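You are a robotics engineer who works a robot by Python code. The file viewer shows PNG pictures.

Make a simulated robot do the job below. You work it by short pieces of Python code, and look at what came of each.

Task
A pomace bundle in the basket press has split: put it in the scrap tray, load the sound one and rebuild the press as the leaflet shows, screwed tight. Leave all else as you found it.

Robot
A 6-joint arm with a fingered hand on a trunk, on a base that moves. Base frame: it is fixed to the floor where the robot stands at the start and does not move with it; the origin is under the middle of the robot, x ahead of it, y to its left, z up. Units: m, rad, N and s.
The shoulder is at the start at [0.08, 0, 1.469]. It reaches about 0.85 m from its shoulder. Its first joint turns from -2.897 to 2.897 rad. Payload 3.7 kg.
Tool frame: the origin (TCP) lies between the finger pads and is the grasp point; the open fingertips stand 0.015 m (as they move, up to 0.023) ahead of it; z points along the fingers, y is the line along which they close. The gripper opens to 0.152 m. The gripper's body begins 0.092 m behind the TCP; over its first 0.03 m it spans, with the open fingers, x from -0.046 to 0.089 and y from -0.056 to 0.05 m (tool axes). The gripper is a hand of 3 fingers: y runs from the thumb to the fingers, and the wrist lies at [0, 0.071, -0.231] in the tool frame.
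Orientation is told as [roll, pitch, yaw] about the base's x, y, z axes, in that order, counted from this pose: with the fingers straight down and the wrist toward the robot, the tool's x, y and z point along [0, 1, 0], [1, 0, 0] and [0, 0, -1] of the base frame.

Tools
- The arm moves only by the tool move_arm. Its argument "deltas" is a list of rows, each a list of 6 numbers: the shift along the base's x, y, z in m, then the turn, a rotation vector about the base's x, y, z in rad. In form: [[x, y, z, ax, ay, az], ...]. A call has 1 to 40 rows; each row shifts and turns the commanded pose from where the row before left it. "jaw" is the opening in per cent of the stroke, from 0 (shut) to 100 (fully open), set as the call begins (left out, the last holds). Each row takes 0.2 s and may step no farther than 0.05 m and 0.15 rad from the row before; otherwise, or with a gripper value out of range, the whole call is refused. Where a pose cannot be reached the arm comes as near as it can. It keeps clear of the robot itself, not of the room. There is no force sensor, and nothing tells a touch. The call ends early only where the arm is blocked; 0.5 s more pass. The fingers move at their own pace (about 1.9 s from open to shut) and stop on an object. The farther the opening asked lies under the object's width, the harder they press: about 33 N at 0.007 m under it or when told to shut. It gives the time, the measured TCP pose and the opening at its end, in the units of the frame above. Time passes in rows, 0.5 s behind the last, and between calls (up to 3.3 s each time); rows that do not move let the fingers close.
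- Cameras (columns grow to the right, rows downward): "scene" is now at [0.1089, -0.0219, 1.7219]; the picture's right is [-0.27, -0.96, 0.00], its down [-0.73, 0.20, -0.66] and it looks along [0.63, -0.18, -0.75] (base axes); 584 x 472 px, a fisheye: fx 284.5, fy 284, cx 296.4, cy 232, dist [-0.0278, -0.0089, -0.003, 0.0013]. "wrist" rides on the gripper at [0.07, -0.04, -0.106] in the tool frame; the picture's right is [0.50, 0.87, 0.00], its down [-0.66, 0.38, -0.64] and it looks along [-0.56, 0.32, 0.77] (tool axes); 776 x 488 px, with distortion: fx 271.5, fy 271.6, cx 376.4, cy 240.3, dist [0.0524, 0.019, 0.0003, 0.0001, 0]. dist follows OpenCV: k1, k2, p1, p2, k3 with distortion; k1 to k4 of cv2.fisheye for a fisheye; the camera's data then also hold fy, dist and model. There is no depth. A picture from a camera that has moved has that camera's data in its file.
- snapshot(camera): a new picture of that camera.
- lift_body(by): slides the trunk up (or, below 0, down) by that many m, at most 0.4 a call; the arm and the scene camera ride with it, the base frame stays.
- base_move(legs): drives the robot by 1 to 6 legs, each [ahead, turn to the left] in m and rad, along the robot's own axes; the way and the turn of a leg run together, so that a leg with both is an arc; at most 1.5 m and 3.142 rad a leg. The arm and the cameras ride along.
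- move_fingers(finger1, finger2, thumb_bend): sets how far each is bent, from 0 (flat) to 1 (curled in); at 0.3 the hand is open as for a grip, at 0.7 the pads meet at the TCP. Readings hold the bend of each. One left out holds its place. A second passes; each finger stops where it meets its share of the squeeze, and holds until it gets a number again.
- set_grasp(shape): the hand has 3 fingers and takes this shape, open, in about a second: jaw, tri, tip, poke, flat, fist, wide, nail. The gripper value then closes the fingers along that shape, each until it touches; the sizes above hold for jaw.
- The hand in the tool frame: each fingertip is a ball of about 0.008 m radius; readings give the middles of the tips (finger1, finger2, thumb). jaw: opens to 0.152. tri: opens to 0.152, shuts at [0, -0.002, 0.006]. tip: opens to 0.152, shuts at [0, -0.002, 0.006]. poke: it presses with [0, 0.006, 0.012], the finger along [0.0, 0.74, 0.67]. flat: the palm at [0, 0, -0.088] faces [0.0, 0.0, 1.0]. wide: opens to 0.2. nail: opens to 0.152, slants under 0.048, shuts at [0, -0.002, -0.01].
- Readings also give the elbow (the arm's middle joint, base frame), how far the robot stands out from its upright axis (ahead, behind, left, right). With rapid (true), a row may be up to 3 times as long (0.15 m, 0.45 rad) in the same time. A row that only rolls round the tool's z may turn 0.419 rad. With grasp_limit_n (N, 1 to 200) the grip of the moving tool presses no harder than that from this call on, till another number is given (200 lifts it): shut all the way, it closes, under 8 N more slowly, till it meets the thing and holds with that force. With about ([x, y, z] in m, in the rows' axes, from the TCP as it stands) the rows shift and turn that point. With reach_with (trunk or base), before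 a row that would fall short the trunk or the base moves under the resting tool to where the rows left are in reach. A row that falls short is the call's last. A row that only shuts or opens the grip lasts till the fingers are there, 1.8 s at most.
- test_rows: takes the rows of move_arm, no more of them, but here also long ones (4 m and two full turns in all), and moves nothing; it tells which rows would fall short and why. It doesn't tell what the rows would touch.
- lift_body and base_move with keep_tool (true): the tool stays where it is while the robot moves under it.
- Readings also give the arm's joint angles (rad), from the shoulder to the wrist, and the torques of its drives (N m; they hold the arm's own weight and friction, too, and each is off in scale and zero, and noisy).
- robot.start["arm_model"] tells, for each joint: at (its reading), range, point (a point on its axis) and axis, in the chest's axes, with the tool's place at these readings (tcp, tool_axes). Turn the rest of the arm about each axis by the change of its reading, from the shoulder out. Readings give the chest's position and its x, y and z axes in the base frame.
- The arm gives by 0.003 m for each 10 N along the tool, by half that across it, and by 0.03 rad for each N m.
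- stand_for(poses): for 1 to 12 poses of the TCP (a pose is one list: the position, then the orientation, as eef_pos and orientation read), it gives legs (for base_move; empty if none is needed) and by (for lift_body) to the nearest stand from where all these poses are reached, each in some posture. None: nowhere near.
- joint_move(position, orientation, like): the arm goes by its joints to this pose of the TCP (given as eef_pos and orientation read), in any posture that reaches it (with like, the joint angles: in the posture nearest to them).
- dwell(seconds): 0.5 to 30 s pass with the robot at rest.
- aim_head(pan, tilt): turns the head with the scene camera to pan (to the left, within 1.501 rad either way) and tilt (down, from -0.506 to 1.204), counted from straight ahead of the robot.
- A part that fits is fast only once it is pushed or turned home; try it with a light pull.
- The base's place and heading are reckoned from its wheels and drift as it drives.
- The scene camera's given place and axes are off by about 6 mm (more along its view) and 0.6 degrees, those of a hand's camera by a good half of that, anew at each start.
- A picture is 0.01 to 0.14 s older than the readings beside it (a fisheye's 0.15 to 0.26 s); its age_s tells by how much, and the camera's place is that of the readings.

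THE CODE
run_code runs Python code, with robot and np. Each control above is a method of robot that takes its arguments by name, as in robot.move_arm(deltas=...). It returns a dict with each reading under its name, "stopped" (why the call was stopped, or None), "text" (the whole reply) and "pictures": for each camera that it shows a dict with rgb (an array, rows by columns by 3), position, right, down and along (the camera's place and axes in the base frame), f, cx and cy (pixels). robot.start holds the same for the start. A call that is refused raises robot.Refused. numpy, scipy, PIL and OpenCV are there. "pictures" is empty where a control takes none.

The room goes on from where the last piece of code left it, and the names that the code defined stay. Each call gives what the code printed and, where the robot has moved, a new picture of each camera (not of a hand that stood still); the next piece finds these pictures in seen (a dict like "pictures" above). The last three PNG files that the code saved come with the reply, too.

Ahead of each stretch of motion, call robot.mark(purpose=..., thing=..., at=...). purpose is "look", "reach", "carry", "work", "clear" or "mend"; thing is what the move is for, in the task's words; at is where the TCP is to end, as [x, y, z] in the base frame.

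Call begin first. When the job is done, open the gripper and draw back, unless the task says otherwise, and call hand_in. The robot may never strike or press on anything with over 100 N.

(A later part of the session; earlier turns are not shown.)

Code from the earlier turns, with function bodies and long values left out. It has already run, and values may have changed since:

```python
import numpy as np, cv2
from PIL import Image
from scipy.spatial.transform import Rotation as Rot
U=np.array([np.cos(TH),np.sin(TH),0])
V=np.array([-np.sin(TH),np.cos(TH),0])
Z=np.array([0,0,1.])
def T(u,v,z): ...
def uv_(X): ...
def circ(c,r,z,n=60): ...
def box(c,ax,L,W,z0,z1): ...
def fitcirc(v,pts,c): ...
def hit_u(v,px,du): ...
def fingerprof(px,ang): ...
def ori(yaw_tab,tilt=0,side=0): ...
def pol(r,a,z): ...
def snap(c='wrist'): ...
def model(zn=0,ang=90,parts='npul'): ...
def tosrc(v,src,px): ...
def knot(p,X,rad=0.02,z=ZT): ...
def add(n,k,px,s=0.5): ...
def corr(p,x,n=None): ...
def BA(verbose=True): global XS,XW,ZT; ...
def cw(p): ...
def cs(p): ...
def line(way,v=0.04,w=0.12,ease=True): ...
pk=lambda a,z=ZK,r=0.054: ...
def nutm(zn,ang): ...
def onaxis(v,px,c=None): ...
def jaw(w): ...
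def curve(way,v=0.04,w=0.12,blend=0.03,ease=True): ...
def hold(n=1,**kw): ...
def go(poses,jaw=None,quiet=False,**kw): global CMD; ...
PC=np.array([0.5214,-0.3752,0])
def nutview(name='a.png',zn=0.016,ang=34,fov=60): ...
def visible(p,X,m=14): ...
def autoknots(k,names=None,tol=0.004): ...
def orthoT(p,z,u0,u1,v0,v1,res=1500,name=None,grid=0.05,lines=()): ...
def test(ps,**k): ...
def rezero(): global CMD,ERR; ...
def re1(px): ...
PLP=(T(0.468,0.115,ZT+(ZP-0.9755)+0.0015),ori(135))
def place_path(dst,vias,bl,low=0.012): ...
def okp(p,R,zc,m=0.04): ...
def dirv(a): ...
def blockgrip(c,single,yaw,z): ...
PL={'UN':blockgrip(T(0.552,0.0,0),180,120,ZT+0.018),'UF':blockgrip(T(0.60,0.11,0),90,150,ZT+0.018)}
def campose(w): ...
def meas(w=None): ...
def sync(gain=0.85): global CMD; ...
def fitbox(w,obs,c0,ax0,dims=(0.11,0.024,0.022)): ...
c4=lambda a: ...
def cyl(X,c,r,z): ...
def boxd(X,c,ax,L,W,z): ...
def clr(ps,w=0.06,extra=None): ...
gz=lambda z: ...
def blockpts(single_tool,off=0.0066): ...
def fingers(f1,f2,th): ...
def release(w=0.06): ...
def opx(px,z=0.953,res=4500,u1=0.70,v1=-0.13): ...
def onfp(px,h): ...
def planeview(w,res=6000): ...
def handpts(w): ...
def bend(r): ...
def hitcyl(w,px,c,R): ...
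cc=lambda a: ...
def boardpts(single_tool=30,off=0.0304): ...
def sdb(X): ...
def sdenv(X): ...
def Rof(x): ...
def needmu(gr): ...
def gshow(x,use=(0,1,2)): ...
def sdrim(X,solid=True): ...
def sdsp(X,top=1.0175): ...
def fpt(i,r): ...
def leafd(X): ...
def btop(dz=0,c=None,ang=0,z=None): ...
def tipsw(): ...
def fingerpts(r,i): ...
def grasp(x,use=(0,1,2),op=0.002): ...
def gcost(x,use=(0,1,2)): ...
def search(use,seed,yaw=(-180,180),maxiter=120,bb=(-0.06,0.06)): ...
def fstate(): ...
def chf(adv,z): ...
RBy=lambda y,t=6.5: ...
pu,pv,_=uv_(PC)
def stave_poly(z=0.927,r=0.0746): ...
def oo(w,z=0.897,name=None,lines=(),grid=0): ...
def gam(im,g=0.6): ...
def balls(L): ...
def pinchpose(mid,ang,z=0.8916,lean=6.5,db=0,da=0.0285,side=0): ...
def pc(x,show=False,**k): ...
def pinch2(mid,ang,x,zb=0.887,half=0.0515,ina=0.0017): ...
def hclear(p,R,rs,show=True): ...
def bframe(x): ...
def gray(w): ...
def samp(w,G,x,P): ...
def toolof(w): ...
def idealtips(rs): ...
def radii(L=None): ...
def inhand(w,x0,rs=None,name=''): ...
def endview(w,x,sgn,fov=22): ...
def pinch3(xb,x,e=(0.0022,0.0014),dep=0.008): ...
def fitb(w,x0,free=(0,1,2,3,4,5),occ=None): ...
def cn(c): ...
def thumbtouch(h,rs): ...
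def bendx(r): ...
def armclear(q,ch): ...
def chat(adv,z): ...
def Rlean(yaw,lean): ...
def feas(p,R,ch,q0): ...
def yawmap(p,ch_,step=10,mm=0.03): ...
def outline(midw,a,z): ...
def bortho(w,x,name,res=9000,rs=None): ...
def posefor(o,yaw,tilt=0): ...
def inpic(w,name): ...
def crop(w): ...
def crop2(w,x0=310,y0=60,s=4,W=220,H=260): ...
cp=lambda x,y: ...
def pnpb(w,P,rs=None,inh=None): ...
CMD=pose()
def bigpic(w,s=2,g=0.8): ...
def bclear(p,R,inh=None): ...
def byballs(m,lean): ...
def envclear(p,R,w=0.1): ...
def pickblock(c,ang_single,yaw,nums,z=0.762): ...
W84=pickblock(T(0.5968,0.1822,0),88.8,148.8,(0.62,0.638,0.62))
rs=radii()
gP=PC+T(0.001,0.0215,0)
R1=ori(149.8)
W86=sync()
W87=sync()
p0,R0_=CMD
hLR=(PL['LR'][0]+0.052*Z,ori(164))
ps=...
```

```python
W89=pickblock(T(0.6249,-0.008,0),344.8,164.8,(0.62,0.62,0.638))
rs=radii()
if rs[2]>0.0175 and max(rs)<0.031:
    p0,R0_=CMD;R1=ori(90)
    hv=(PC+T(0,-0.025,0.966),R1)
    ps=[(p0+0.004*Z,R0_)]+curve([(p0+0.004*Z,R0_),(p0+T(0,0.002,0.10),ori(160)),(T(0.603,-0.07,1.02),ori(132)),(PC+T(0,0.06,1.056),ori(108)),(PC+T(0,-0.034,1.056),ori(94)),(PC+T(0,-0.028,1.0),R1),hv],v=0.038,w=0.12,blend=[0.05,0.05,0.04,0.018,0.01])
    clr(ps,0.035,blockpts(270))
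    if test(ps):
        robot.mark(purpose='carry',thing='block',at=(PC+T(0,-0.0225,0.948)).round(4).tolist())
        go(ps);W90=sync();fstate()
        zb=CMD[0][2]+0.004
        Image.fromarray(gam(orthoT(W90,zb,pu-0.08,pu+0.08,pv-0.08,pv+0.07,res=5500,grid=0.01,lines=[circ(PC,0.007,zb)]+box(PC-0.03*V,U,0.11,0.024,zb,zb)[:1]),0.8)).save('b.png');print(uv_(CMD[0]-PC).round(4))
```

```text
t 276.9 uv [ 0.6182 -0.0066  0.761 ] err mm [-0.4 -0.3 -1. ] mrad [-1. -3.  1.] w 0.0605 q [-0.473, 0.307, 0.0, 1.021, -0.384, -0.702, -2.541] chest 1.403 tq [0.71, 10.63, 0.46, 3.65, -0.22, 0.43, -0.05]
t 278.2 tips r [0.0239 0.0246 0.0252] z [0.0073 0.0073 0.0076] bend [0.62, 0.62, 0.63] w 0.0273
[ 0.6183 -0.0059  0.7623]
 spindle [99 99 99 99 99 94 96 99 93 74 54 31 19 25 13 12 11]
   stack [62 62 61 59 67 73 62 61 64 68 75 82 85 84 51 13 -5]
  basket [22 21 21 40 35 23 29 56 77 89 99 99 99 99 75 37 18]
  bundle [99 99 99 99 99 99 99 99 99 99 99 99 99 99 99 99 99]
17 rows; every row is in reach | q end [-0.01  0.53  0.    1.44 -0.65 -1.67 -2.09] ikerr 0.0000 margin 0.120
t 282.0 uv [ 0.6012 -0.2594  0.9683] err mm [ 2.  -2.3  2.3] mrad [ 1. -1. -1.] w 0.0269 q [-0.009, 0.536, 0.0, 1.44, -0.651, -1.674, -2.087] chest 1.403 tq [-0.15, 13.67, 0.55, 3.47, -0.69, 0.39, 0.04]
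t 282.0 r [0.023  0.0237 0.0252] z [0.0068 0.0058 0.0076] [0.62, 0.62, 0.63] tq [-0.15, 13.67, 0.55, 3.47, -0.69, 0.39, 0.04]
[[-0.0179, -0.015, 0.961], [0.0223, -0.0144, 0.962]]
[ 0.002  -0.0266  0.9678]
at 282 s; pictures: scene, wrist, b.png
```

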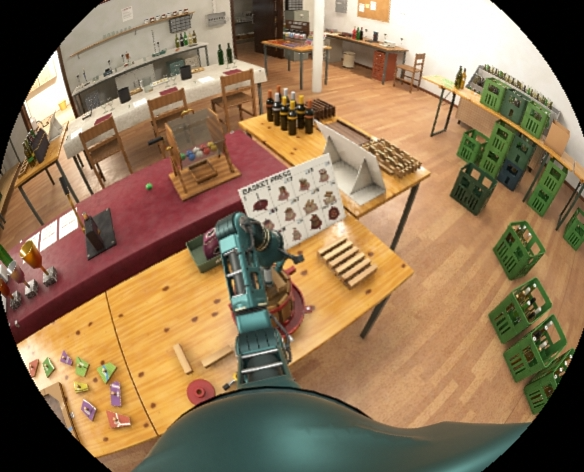

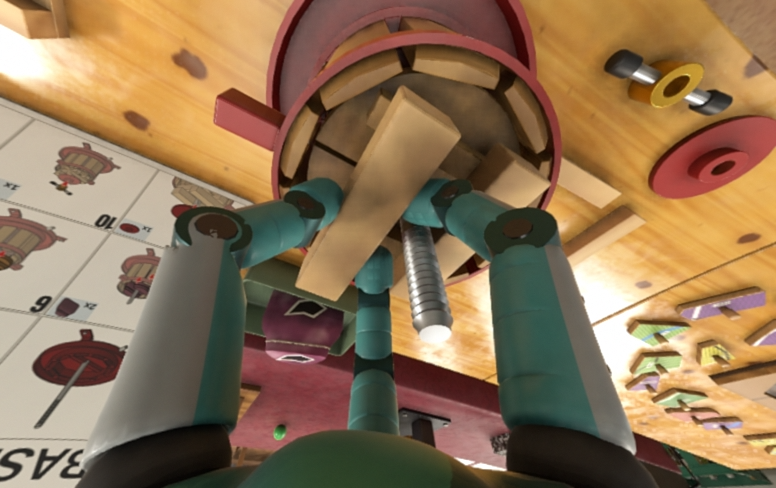

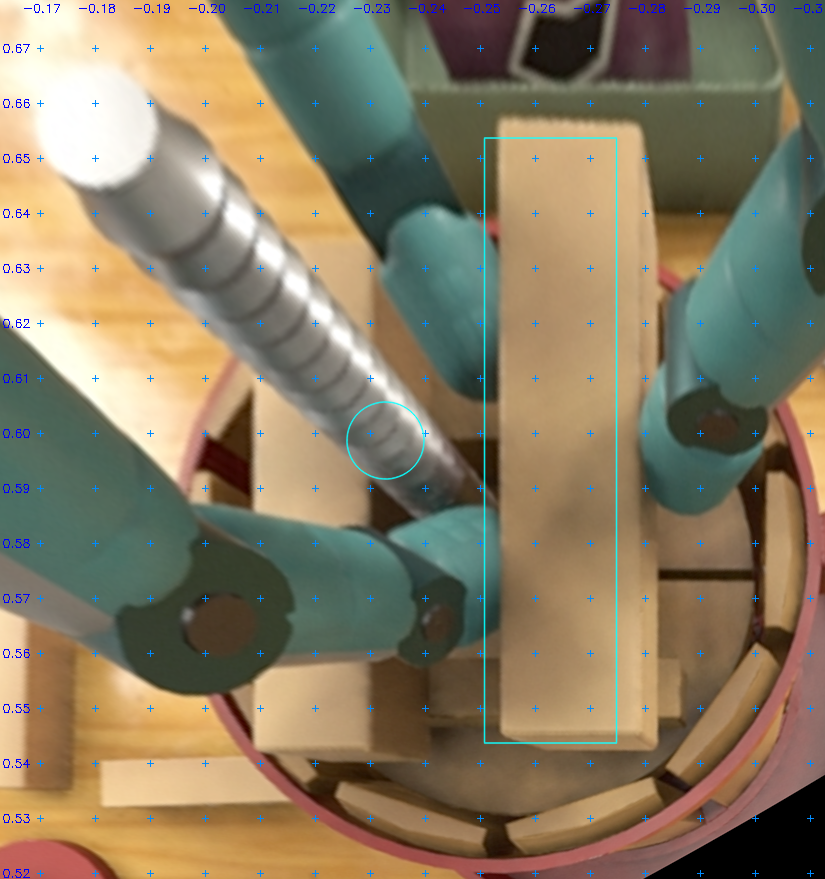

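```python
gP=np.r_[CMD[0][:2],0]+T(-0.0022,0.003,0);R1=ori(90)
ps=[(gP+T(0.0005,-0.001,0.962),R1),(gP+0.955*Z,R1),(gP+0.951*Z,R1),(gP+0.9483*Z,R1)]
go(ps);W91=sync();fstate();print(uv_(CMD[0]-PC).round(4))
BL=[box(PC+s*0.03*V,U,0.11,0.024,0.951,0.951)[0] for s in (1,-1)]
Image.fromarray(gam(orthoT(W91,0.951,pu-0.08,pu+0.08,pv-0.08,pv+0.07,res=5500,grid=0.01,lines=[circ(PC,0.007,0.951)]+BL),0.8)).save('b.png')
```

```text
t 283.0 uv [ 0.5977 -0.2539  0.9494] err mm [-0.2  2.5  1.1] mrad [ 1. -1.  1.] w 0.0268 q [-0.012, 0.508, 0.0, 1.412, -0.651, -1.632, -2.053] chest 1.403 tq [-0.12, 13.87, 0.48, 3.17, -0.78, 0.34, 0.06]
t 283.0 r [0.0237 0.0237 0.0252] z [0.0059 0.0058 0.0076] [0.62, 0.62, 0.63] tq [-0.12, 13.87, 0.48, 3.17, -0.78, 0.34, 0.06]
[[-0.0209, -0.01, 0.9432], [0.0193, -0.0106, 0.9433]]
[-0.001  -0.0229  0.9491]
at 283 s; pictures: scene, wrist, b.png
```

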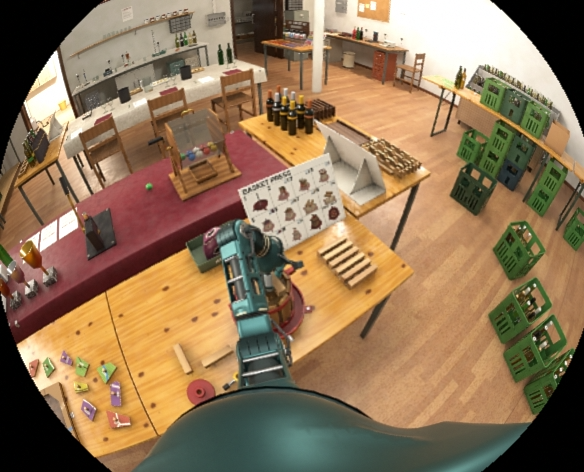

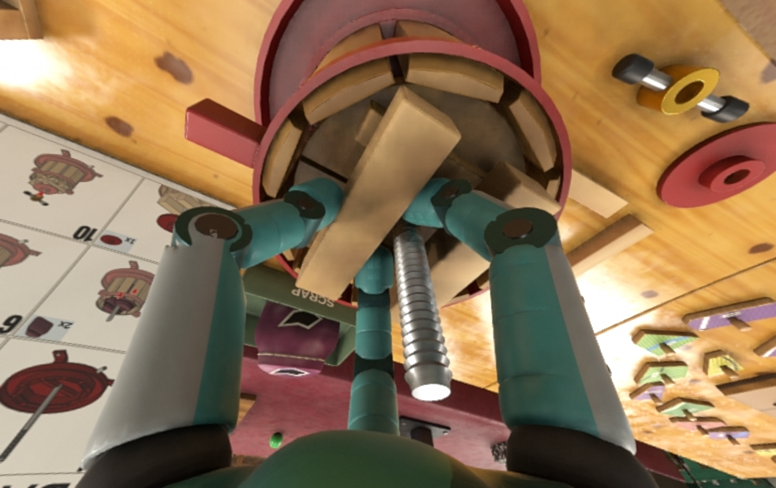

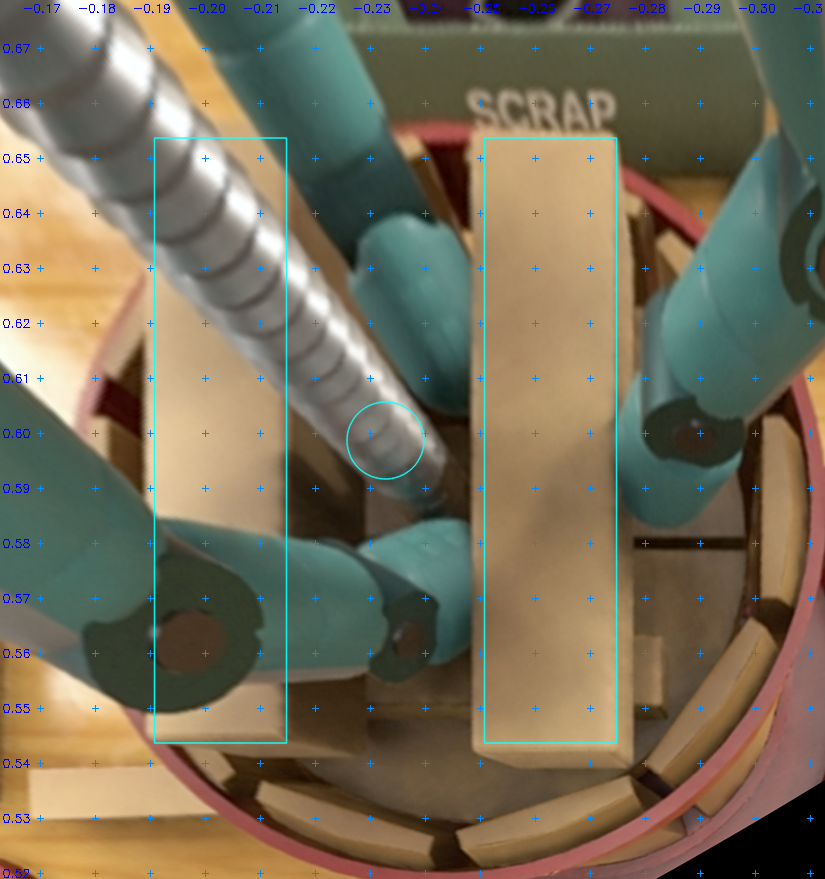

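```python
robot.mark(purpose='clear',thing='block',at=(CMD[0]+0.09*Z).round(4).tolist())
release(0.058);W92=sync()
Image.fromarray(gam(orthoT(W92,0.951,pu-0.08,pu+0.08,pv-0.08,pv+0.07,res=5500,grid=0.01,lines=[circ(PC,0.007,0.951)]+BL),0.8)).save('c.png')
p0,R0_=CMD;hUF=(T(0.6012,0.1064,0.808),ori(148.9))
ps=[(p0+0.008*Z,R0_)]+curve([(p0+0.008*Z,R0_),(p0+T(0,0,0.05),R0_),(p0+T(0,0.004,0.1),ori(95)),(PC+T(0,0.06,1.045),ori(108)),(T(0.6,0.04,0.96),ori(138)),(hUF[0]+0.045*Z,hUF[1]),hUF],v=0.04,w=0.12,blend=[0.012,0.025,0.04,0.05,0.02])
clr(ps,0.06)
if radii().min()>0.033 and test(ps):
    robot.mark(purpose='reach',thing='block',at=PL['UF'][0].round(4).tolist())
    go(ps,jaw=jaw(0.06));W93=sync();fstate()
    c=uv_(PL['UF'][0])
    Image.fromarray(gam(orthoT(W93,0.766,c[0]-0.08,c[0]+0.08,c[1]-0.08,c[1]+0.06,res=6000,grid=0.01),0.8)).save('b.png');print(uv_(W93['position']).round(4))
```

```text
t 284.5 open 0.0575 [0.0375 0.0382 0.038 ] 0
 spindle [17 17 16 29 15 30 58 92 99 99 99 99 99 99 99 99]
   stack [-8 11 51 81 80 73 60 63 87 99 99 99 99 99 99 99]
  basket [15 35 75 99 99 97 83 71 66 83 99 99 99 99 99 99]
  bundle [99 99 99 99 99 99 99 99 99 99 99 99 99 99 99 99]
16 rows; every row is in reach | q end [-0.79  0.36  0.    1.12 -0.63 -1.14 -1.99] ikerr 0.0000 margin 0.141
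t 288.2 uv [0.6014 0.1101 0.8067] err mm [ 1.1  3.5 -1.3] mrad [ 0.  3. -4.] w 0.0594 q [-0.801, 0.368, 0.0, 1.108, -0.635, -1.136, -1.976] chest 1.403 tq [-0.5, 12.36, 0.51, 3.44, -0.82, 0.34, 0.03]
t 288.2 r [0.0375 0.0382 0.038 ] z [0.0063 0.0061 0.0062] [0.54, 0.54, 0.54] tq [-0.5, 12.36, 0.51, 3.44, -0.82, 0.34, 0.03]
[[-0.0302, 0.3236, 0.8007], [0.004, 0.3798, 0.8008]]
[0.5983 0.0292 0.9126]
at 288 s; pictures: scene, wrist, c.png, b.png
```

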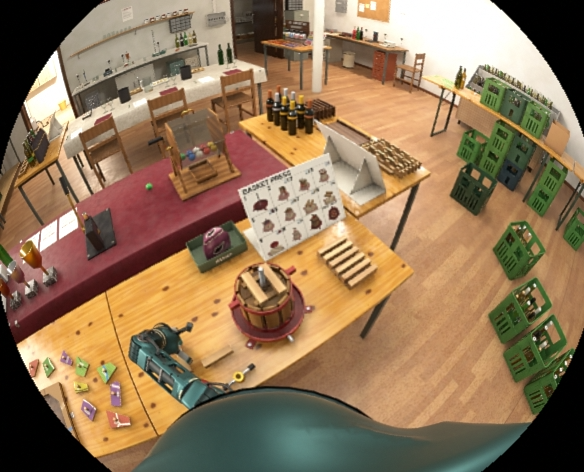

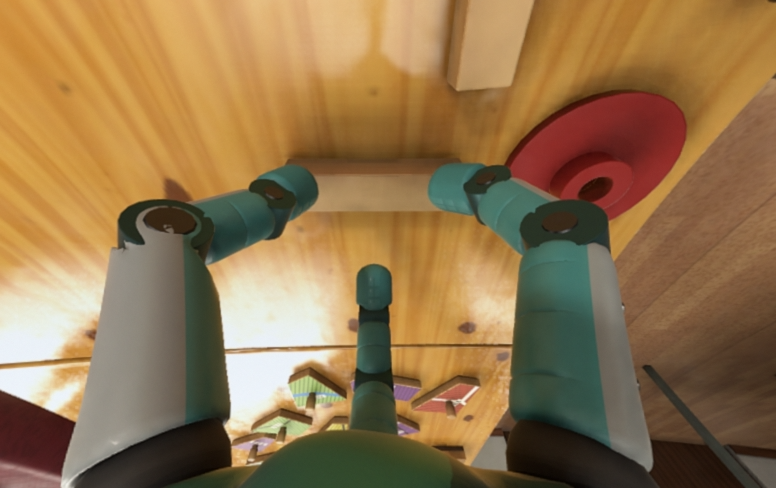

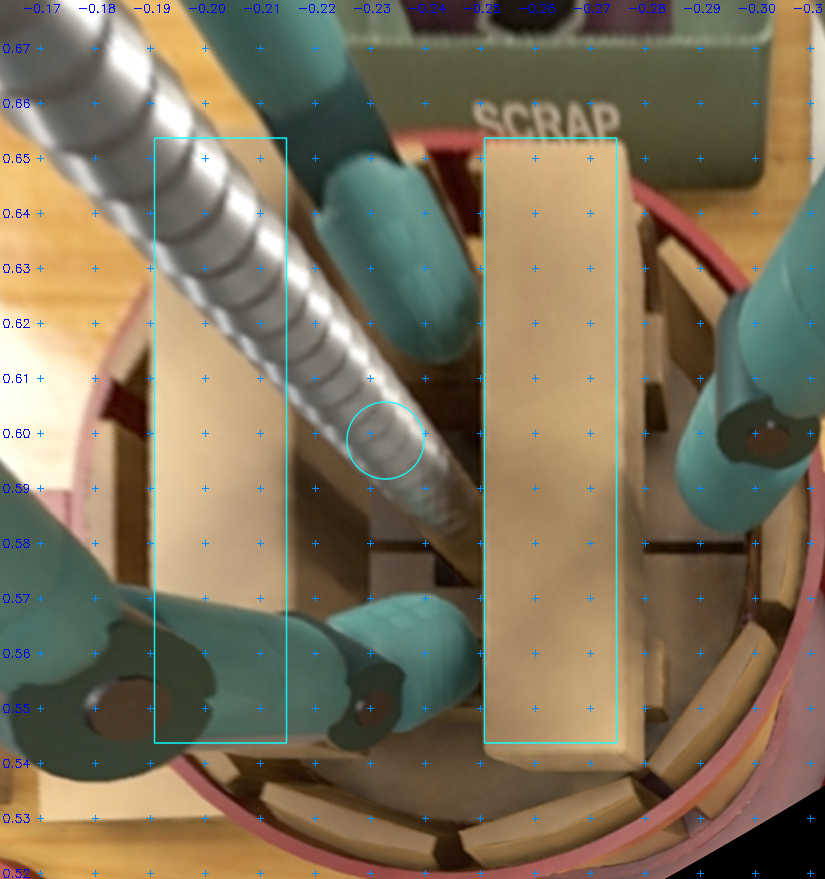

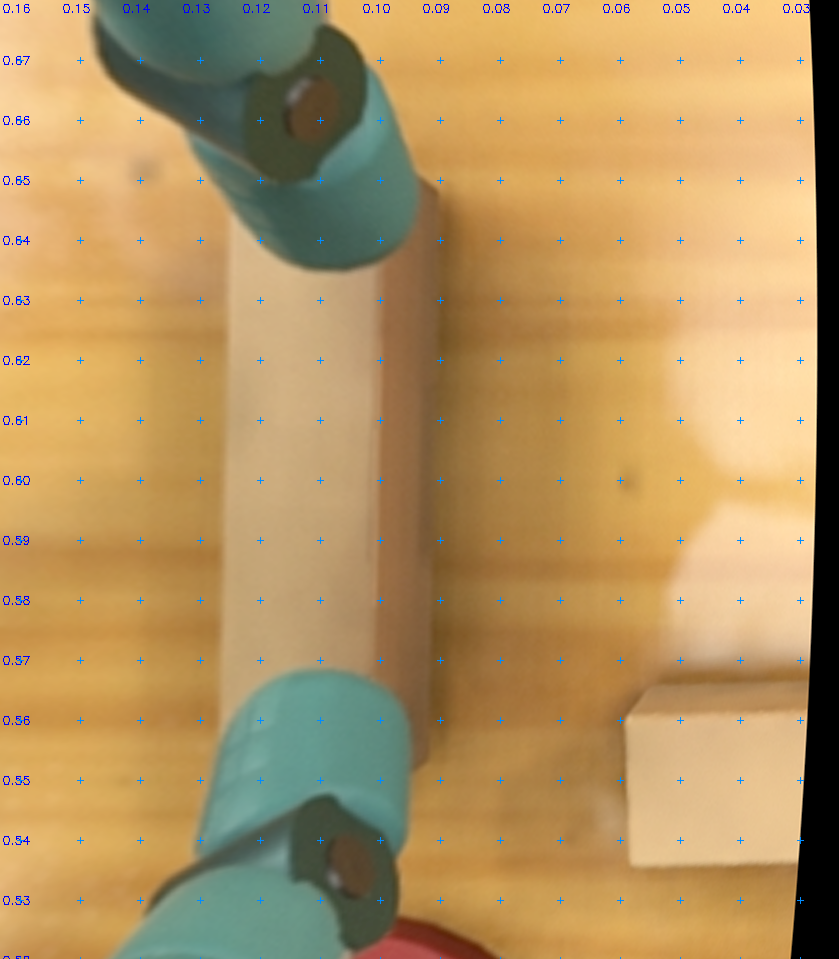

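```python
W94=pickblock(T(0.6012,0.1132,0),88.9,148.9,(0.62,0.638,0.62))
rs=radii()
if rs[1]>0.0175 and max(rs)<0.031:
    p0,R0_=CMD;R1=ori(60)
    hv=(PC+T(0.025,0,0.988),R1)
    ps=[(p0+0.004*Z,R0_)]+curve([(p0+0.004*Z,R0_),(p0+0.08*Z,ori(145)),(T(0.64,-0.03,0.99),ori(108)),(PC+T(0.064,0.06,0.995),ori(76)),(PC+T(0.052,0.0,0.992),ori(66)),hv],v=0.04,w=0.13,blend=[0.04,0.06,0.03,0.012])
    clr(ps,0.035,blockpts(150))
    if test(ps):
        robot.mark(purpose='carry',thing='block',at=(PC+T(0.0215,0,0.972)).round(4).tolist())
        go(ps);W95=sync();fstate()
        zb=CMD[0][2]+0.004
        Image.fromarray(gam(orthoT(W95,zb,pu-0.05,pu+0.08,pv-0.08,pv+0.08,res=5500,grid=0.01,lines=[circ(PC,0.007,zb)]+box(PC+0.03*U,V,0.11,0.024,zb,zb)[:1]),0.8)).save('b.png');print(uv_(CMD[0]-PC).round(4))
```

```text
t 289.5 uv [0.6005 0.1052 0.7637] err mm [-0.9 -1.2  1.7] mrad [ 0.  3. -2.] w 0.0594 q [-0.791, 0.421, 0.0, 0.845, -0.709, -0.965, -1.833] chest 1.403 tq [-0.05, 11.52, 0.57, 3.31, -0.66, 0.08, -0.02]
t 290.7 tips r [0.0228 0.0264 0.023 ] z [0.0056 0.0089 0.0061] bend [0.62, 0.6, 0.62] w 0.0248
[0.6017 0.1047 0.7643]
 spindle [99 99 99 99 99 99 99 99 99 99 79 56 38 29 20 11]
   stack [99 99 99 99 99 99 99 99 93 72 50 34 25 22 19 17]
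  basket [99 99 99 99 99 99 96 84 72 67 55 48 47 46 43 40]
  bundle [99 99 99 99 99 99 99 99 99 99 99 99 99 99 99 99]
16 rows; every row is in reach | q end [-0.08  0.72  0.    1.18 -0.74 -1.97 -1.6 ] ikerr 0.0000 margin 0.035
t 294.5 uv [ 0.6221 -0.2311  0.9871] err mm [-1.2  2.  -0.9] mrad [1. 2. 1.] w 0.0222 q [-0.079, 0.707, 0.0, 1.194, -0.745, -1.976, -1.606] chest 1.405 tq [0.21, 15.86, 0.5, 3.54, -0.72, 0.05, -0.05]
t 294.5 r [0.0204 0.0271 0.0214] z [0.0053 0.0084 0.0049] [0.63, 0.59, 0.62] tq [0.21, 15.86, 0.5, 3.54, -0.72, 0.05, -0.05]
[[0.0141, 0.0186, 0.9823], [0.0511, 0.0014, 0.9792]]
[0.024  0.0008 0.9876]
at 294 s; pictures: scene, wrist, b.png
```

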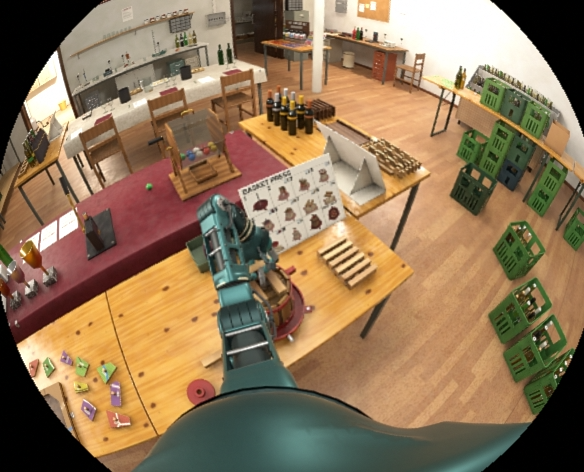

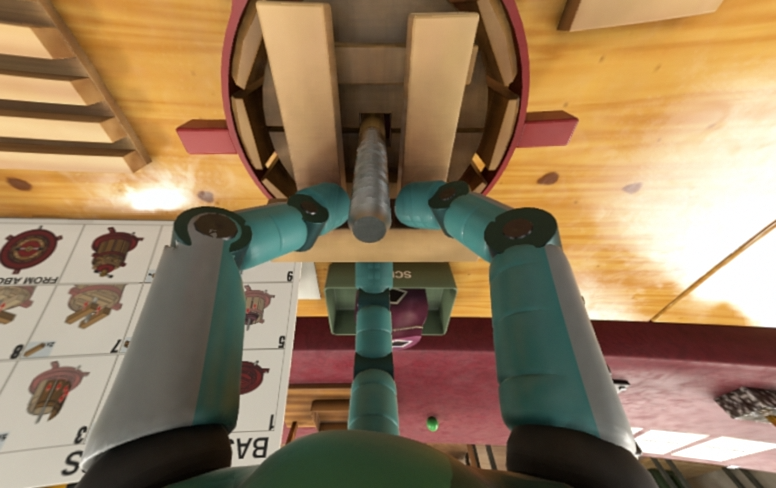

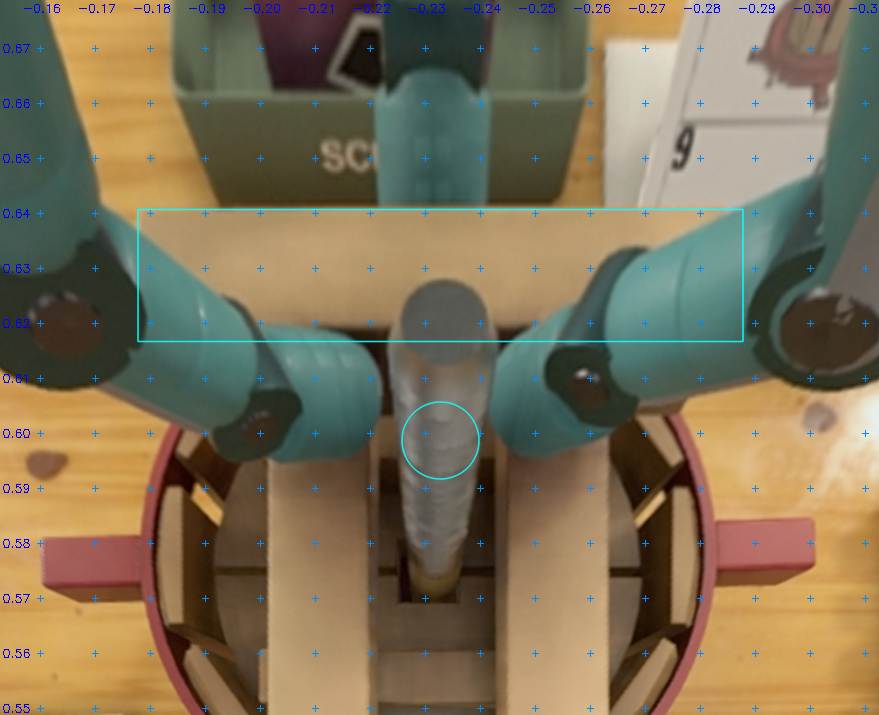

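```python
gP=np.r_[CMD[0][:2],0]+T(-0.0017,-0.0005,0);R1=ori(60)
ps=[(gP+0.981*Z,R1),(gP+0.9765*Z,R1),(gP+0.9738*Z,R1)]
go(ps);fstate();W96=sync();print(uv_(CMD[0]-PC).round(4))
robot.mark(purpose='clear',thing='block',at=(CMD[0]+0.03*Z).round(4).tolist())
release(0.058);W97=sync()
BU=[box(PC+s*0.03*U,V,0.11,0.024,0.975,0.975)[0] for s in (1,-1)]
Image.fromarray(np.hstack([gam(orthoT(w,0.975,pu-0.05,pu+0.08,pv-0.08,pv+0.08,res=5500,grid=0.01,lines=[circ(PC,0.007,0.975)]+BU[:1]),0.8) for w in (W96,W97)])).save('b.png')
```

```text
t 295.3 uv [ 0.6228 -0.2334  0.9741] err mm [ 1.4 -1.4  0.3] mrad [0. 0. 3.] w 0.0221 q [-0.075, 0.698, 0.0, 1.159, -0.733, -1.941, -1.578] chest 1.403 tq [0.07, 13.48, 0.51, 2.6, -0.41, 0.08, 0.01]
t 295.3 r [0.0204 0.0271 0.0214] z [0.0053 0.0084 0.0049] [0.64, 0.59, 0.62] tq [0.07, 13.48, 0.51, 2.6, -0.41, 0.08, 0.01]
[[0.0124, 0.0181, 0.9685], [0.0494, 0.0008, 0.9654]]
[ 0.0237 -0.0015  0.9741]
t 296.8 open 0.0576 [0.0372 0.0377 0.0372] 0
at 297 s; pictures: scene, wrist, b.png
```

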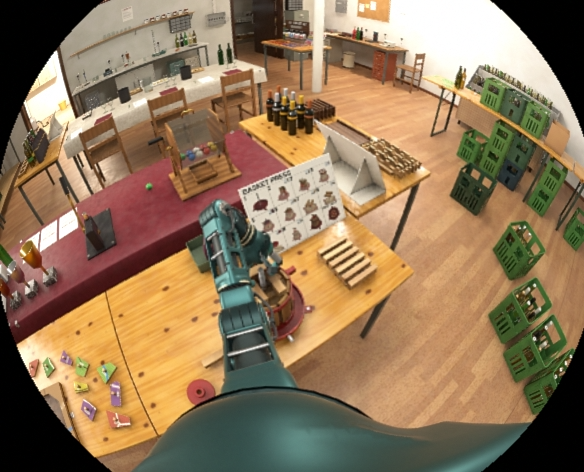

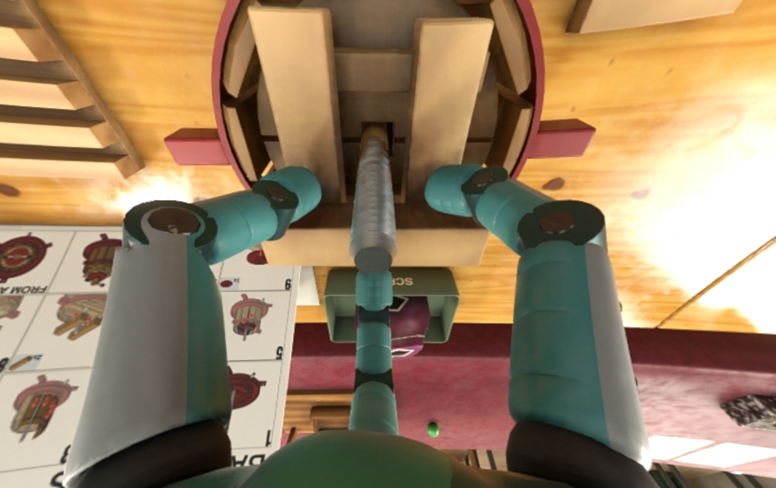

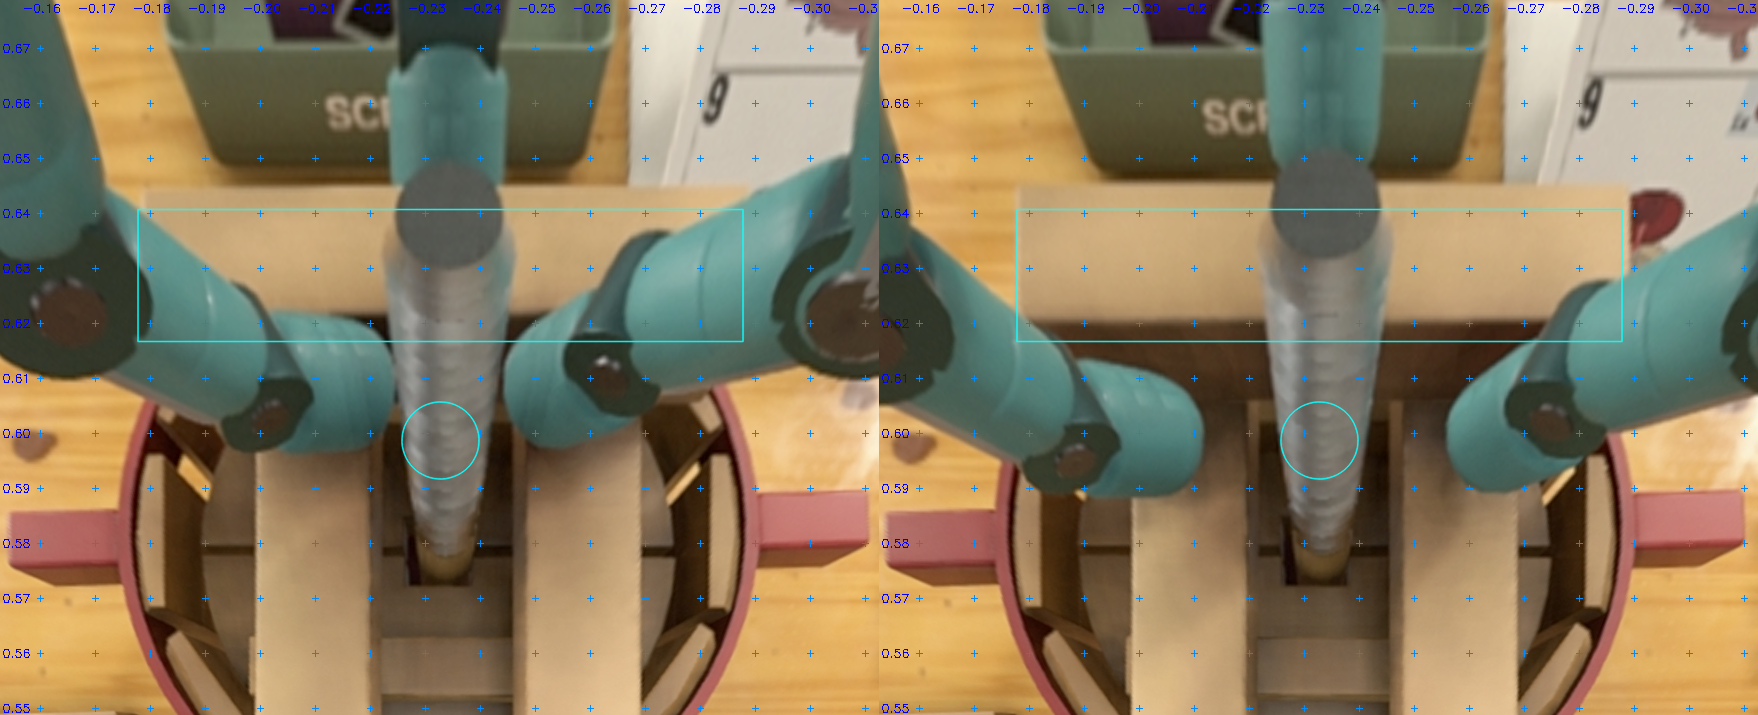

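```python
TOP=0.975
p0,R0_=CMD;cUN=T(0.549,0.0026,0);hUN=(cUN-0.0066*dirv(181.9)+0.808*Z,ori(121.9))
ps=[(p0+0.007*Z,ori(61))]+curve([(p0+0.007*Z,ori(61)),(p0+T(0.001,0,0.028),ori(72)),(p0+T(0.012,0.02,0.066),ori(92)),(T(0.60,-0.13,1.03),ori(104)),(T(0.558,0.0,0.93),ori(118)),(hUN[0]+0.04*Z,hUN[1]),hUN],v=0.038,w=0.13,blend=[0.012,0.02,0.04,0.05,0.02])
clr(ps,0.06)
if test(ps):
    robot.mark(purpose='reach',thing='block',at=(hUN[0]-0.046*Z).round(4).tolist())
    go(ps,jaw=jaw(0.06));W98=sync();fstate()
    c=uv_(cUN)
    Image.fromarray(gam(orthoT(W98,0.766,c[0]-0.06,c[0]+0.06,c[1]-0.08,c[1]+0.08,res=6000,grid=0.01,lines=box(cUN,dirv(91.9),0.11,0.024,0.766,0.766)[:1]),0.8)).save('b.png');print(uv_(W98['position']).round(4))
```

```text
spindle [17 16 14 16 21 21 25 44 67 90 99 99 99 99 99 99]
   stack [-8 -2 12 26 39 48 44 35 29 42 63 84 99 92 91 91]
  basket [39 46 60 74 87 96 92 83 66 45 40 49 54 53 54 54]
  bundle [99 99 99 99 99 99 99 99 99 99 99 99 99 99 99 99]
16 rows; every row is in reach | q end [-0.62  0.19  0.    1.37 -0.68 -1.38 -1.79] ikerr 0.0000 margin 0.055
t 300.6 uv [0.557  0.0039 0.8055] err mm [ 1.6  0.7 -2.5] mrad [ 5. -4.  1.] w 0.0595 q [-0.618, 0.194, 0.0, 1.367, -0.672, -1.374, -1.789] chest 1.404 tq [-0.6, 8.84, 0.52, 3.61, -0.84, 0.08, -0.04]
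t 300.6 r [0.0378 0.0377 0.0379] z [0.0062 0.0056 0.0056] [0.54, 0.54, 0.55] tq [-0.6, 8.84, 0.52, 3.61, -0.84, 0.08, -0.04]
[[-0.08, 0.2342, 0.8], [-0.0244, 0.2687, 0.8008]]
[ 0.5171 -0.0681  0.9112]
at 301 s; pictures: scene, wrist, b.png
```

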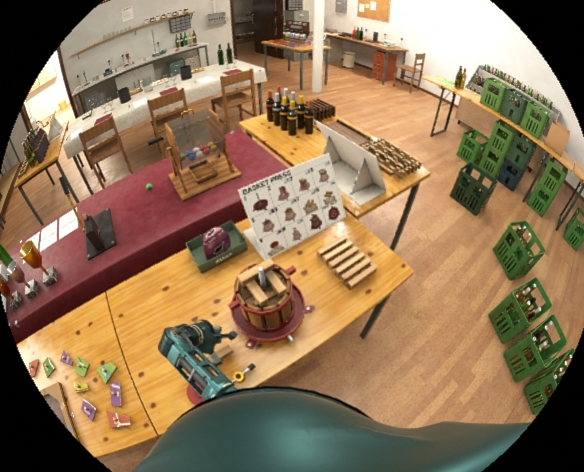

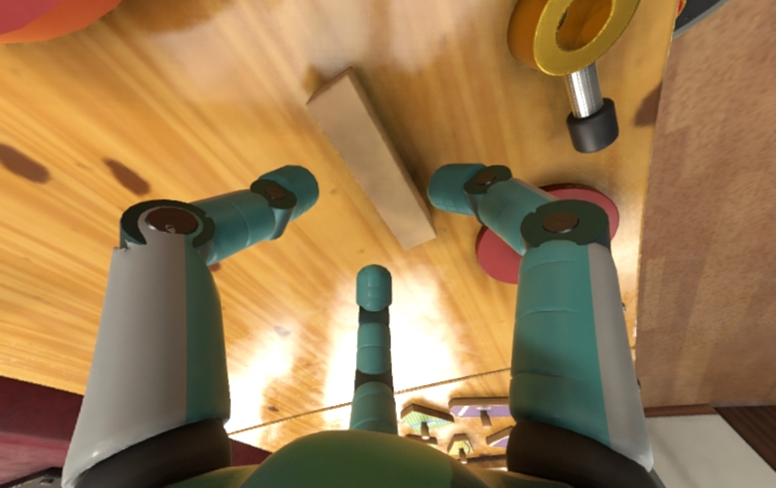

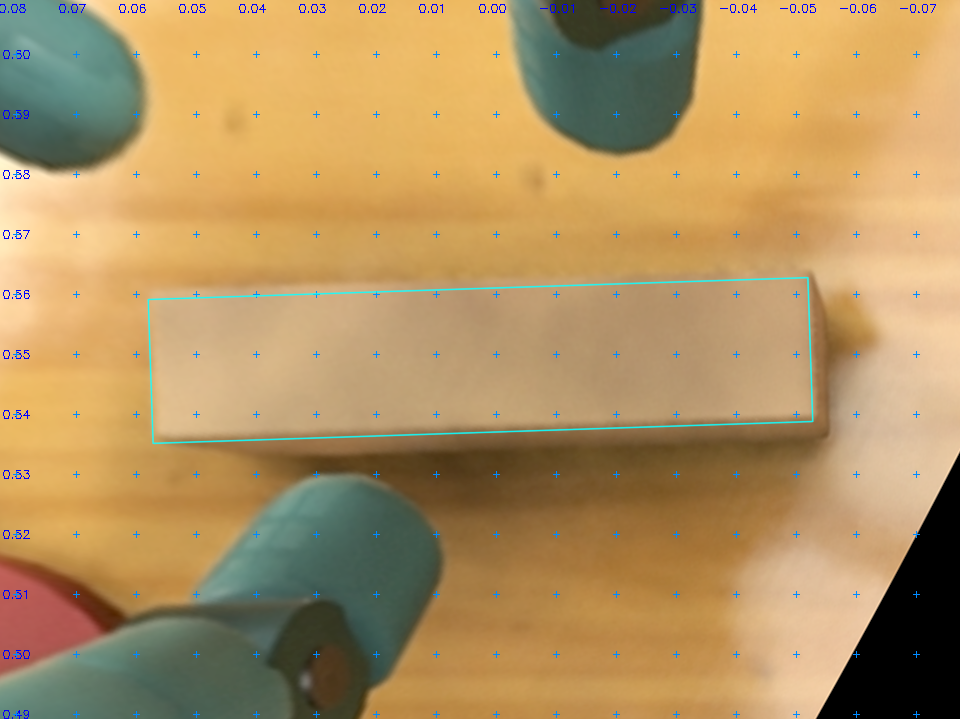

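```python
W99=pickblock(T(0.5499,0.0026,0),181.8,121.8,(0.638,0.62,0.62))
rs=radii();TOP=0.951
if rs[0]>0.0175 and max(rs)<0.031:
    p0,R0_=CMD;R1=ori(120)
    hv=(PC+T(-0.027,0,0.988),R1)
    ps=[(p0+0.004*Z,R0_)]+curve([(p0+0.004*Z,R0_),(p0+T(0,0.002,0.11),R0_),(T(0.54,-0.05,0.998),R1),(PC+T(-0.062,0.05,0.998),R1),(PC+T(-0.05,0.0,0.994),R1),hv],v=0.038,w=0.13,blend=[0.05,0.05,0.03,0.012])
    clr(ps,0.035,blockpts(30))
    if test(ps):
        robot.mark(purpose='carry',thing='block',at=(PC+T(-0.0245,0,0.972)).round(4).tolist())
        go(ps);W100=sync();fstate()
        zb=CMD[0][2]+0.004
        Image.fromarray(gam(orthoT(W100,zb,pu-0.08,pu+0.05,pv-0.08,pv+0.08,res=5500,grid=0.01,lines=[circ(PC,0.007,zb)]+box(PC-0.03*U,V,0.11,0.024,zb,zb)[:1]),0.8)).save('b.png');print(uv_(CMD[0]-PC).round(4))
```

```text
t 301.7 uv [0.5544 0.0026 0.7639] err mm [-2.1  0.3  1.9] mrad [1. 8. 2.] w 0.0595 q [-0.618, 0.232, 0.0, 1.145, -0.707, -1.241, -1.676] chest 1.404 tq [-0.82, 9.82, 0.51, 2.97, -0.88, 0.16, 0.06]
t 303.0 tips r [0.026  0.022  0.0222] z [0.009  0.0059 0.0053] bend [0.59, 0.63, 0.61] w 0.0277
[0.556  0.0014 0.765 ]
 spindle [99 99 99 99 99 99 99 99 88 58 33 20 23 12]
   stack [90 90 91 92 99 92 79 65 46 31 26 25 21 17]
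  basket [49 50 52 59 54 53 54 63 55 51 50 49 45 40]
  bundle [99 99 99 99 99 99 99 99 99 99 99 99 99 99]
14 rows; every row is in reach | q end [ 0.01  0.37  0.    1.81 -0.42 -1.6  -2.59] ikerr 0.0000 margin 0.152
t 306.2 uv [ 0.5713 -0.2304  0.9882] err mm [0.1 2.3 0.2] mrad [-2. -1. -7.] w 0.0277 q [0.005, 0.363, 0.0, 1.82, -0.422, -1.604, -2.588] chest 1.404 tq [-0.61, 11.25, 0.52, 3.5, -0.61, 0.63, 0.06]
t 306.2 r [0.0271 0.0208 0.0209] z [0.0094 0.0038 0.0037] [0.59, 0.64, 0.61] tq [-0.61, 11.25, 0.52, 3.5, -0.61, 0.63, 0.06]
[[-0.0555, 0.0025, 0.9785], [-0.0176, 0.0196, 0.9841]]
[-0.0284  0.0018  0.9879]
at 306 s; pictures: scene, wrist, b.png
```

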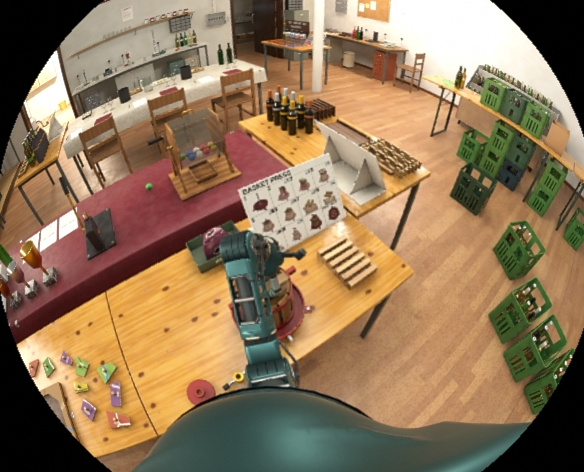

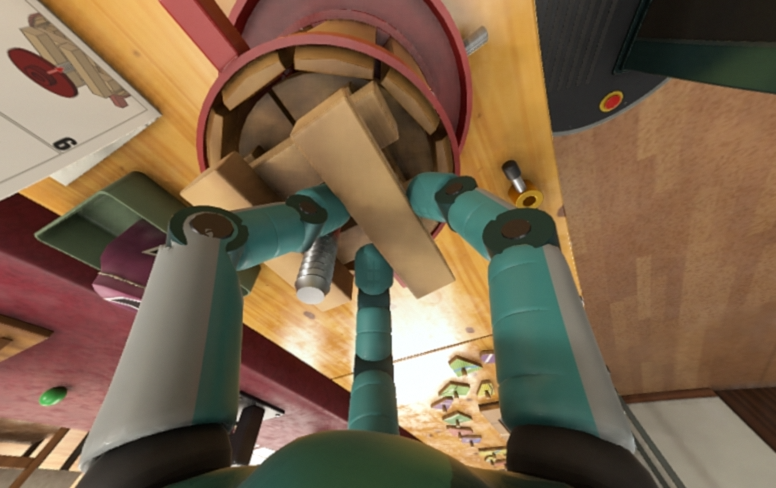

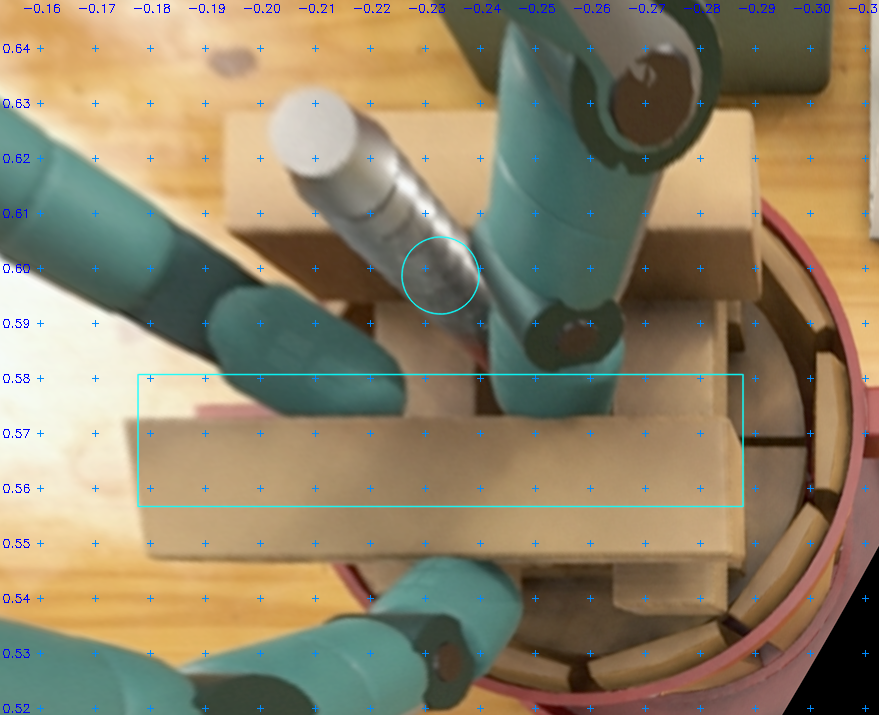

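```python
cb=T(0.562,-0.231,CMD[0][2]-0.009);dR=Rot.from_rotvec(np.radians(7)*V).as_matrix();R1=dR@ori(120)
off=dR@(CMD[0]-cb)
tg=lambda z:(T(0.5675,-0.2327,z)+off,R1)
ps=[(0.5*(CMD[0]+tg(0.974)[0]),Rot.from_rotvec(np.radians(3.5)*V).as_matrix()@ori(120)),tg(0.972),tg(0.9675),tg(0.9655)]
clr(ps,0.035,blockpts(30))
if test(ps):
    go(ps);fstate();W101=sync();print(uv_(CMD[0]-PC).round(4))
    Image.fromarray(gam(orthoT(W101,0.976,pu-0.08,pu+0.06,pv-0.08,pv+0.08,res=5500,grid=0.01,lines=[circ(PC,0.007,0.976)]+BU),0.8)).save('b.png')
```

```text
spindle [10  9  9  9]
   stack [14  9  5  3]
  basket [38 33 29 27]
  bundle [99 99 99 99]
4 rows; every row is in reach | q end [-0.02  0.44  0.    1.64 -0.47 -1.61 -2.6 ] ikerr 0.0000 margin 0.374
t 307.2 uv [ 0.5758 -0.2314  0.9735] err mm [-0.7  1.4  0.1] mrad [ 1.  1. -0.] w 0.0276 q [-0.021, 0.44, 0.0, 1.637, -0.469, -1.613, -2.599] chest 1.403 tq [0.09, 12.67, 0.55, 3.03, -0.47, 0.45, 0.05]
t 307.2 r [0.0271 0.0208 0.0209] z [0.0094 0.0038 0.0037] [0.59, 0.64, 0.61] tq [0.09, 12.67, 0.55, 3.03, -0.47, 0.45, 0.05]
[[-0.05, 0.0007, 0.9674], [-0.0117, 0.0179, 0.9683]]
[-0.0229 -0.0002  0.9732]
at 307 s; pictures: scene, wrist, b.png
```

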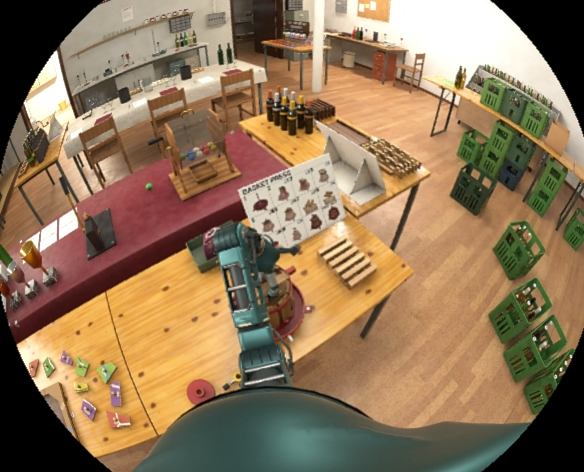

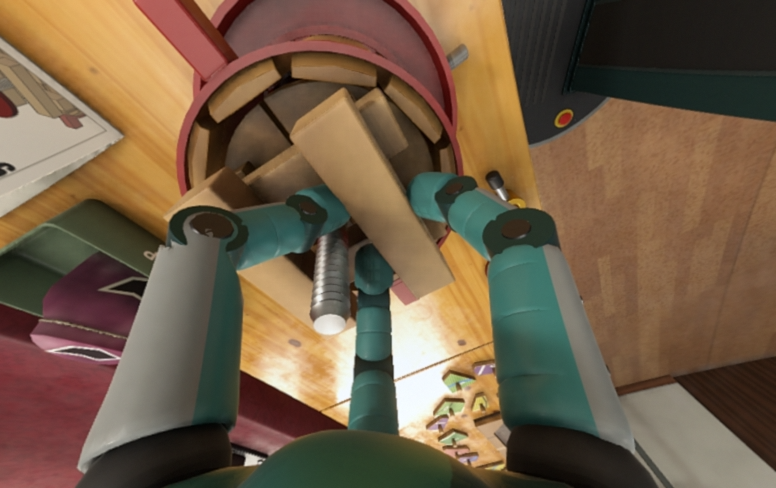

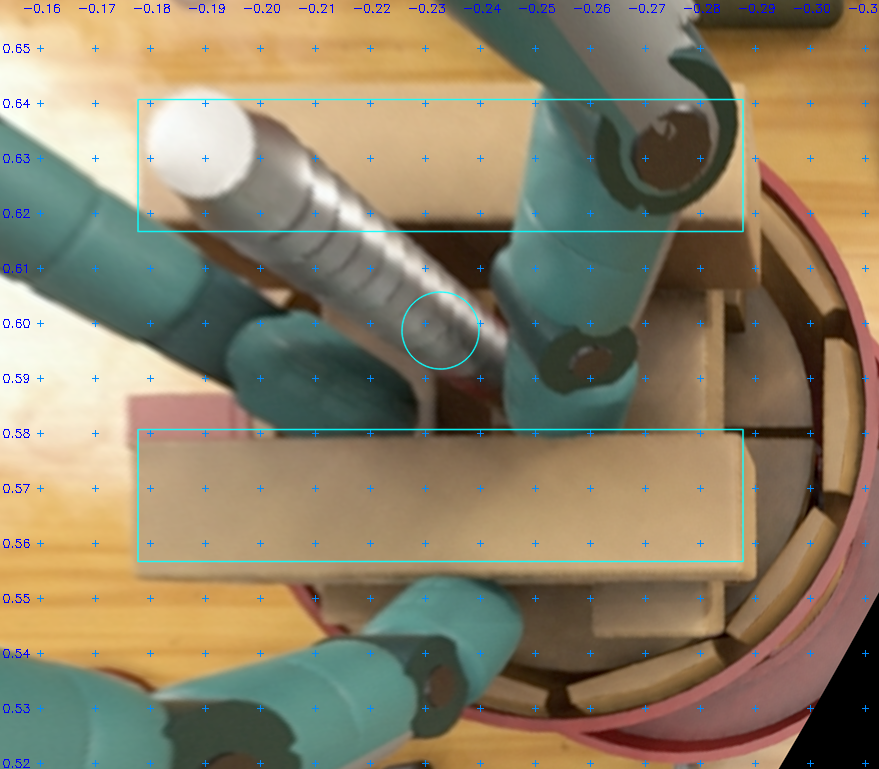

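```python
robot.mark(purpose='clear',thing='block',at=(CMD[0]+0.03*Z).round(4).tolist())
release(0.058);W102=sync()
Image.fromarray(gam(orthoT(W102,0.976,pu-0.08,pu+0.06,pv-0.08,pv+0.08,res=5500,grid=0.01,lines=[circ(PC,0.007,0.976)]+BU),0.8)).save('c.png')
TOP=0.976
p0,R0_=CMD;hP=(T(0.469,0.115,0.805),ori(135))
ps=[(p0+0.008*Z,R0_)]+curve([(p0+0.008*Z,R0_),(p0+T(-0.001,0,0.032),R0_),(p0+T(-0.045,0.012,0.042),ori(120)),(T(0.49,0.0,0.96),ori(130)),(hP[0]+0.045*Z,hP[1]),hP],v=0.04,w=0.1,blend=[0.012,0.02,0.06,0.02])
clr(ps,0.058)
if radii().min()>0.033 and test(ps):
    robot.mark(purpose='reach',thing='pressure plate',at=PLP[0].round(4).tolist())
    go(ps,jaw=jaw(0.052));W103=sync();fstate()
    c=uv_(PLP[0])
    Image.fromarray(gam(orthoT(W103,0.7635,c[0]-0.06,c[0]+0.06,c[1]-0.06,c[1]+0.06,res=7000,grid=0.01,lines=[circ(PLP[0],0.0165,0.7635)]),0.7)).save('b.png');print(uv_(W103['position']).round(4))
```

```text
t 308.7 open 0.0578 [0.0377 0.0364 0.0368] 0
 spindle [18 18 30 31 44 70 99 99 99 99 99 99 99 99 99]
   stack [-8  7 22 17 10 27 51 83 99 99 99 99 99 99 99]
  basket [38 56 71 66 57 51 63 81 94 99 99 99 99 99 99]
  bundle [99 99 99 99 99 99 99 99 99 99 99 99 99 99 99]
15 rows; every row is in reach | q end [-1.02  0.06  0.    1.53 -0.69 -1.51 -1.67] ikerr 0.0000 margin 0.205
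t 312.2 uv [0.4679 0.1171 0.8044] err mm [-0.6  2.3 -0.6] mrad [-1. -2.  2.] w 0.0508 q [-1.033, 0.063, 0.0, 1.527, -0.696, -1.515, -1.665] chest 1.403 tq [0.48, 6.79, 0.56, 3.48, -0.74, 0.13, -0.05]
t 312.2 r [0.0336 0.0341 0.0338] z [0.0062 0.0057 0.0058] [0.57, 0.57, 0.57] tq [0.48, 6.79, 0.56, 3.48, -0.74, 0.13, -0.05]
[[-0.1627, 0.34, 0.7982], [-0.122, 0.3822, 0.7988]]
[0.4456 0.0394 0.9101]
at 312 s; pictures: scene, wrist, c.png, b.png
```

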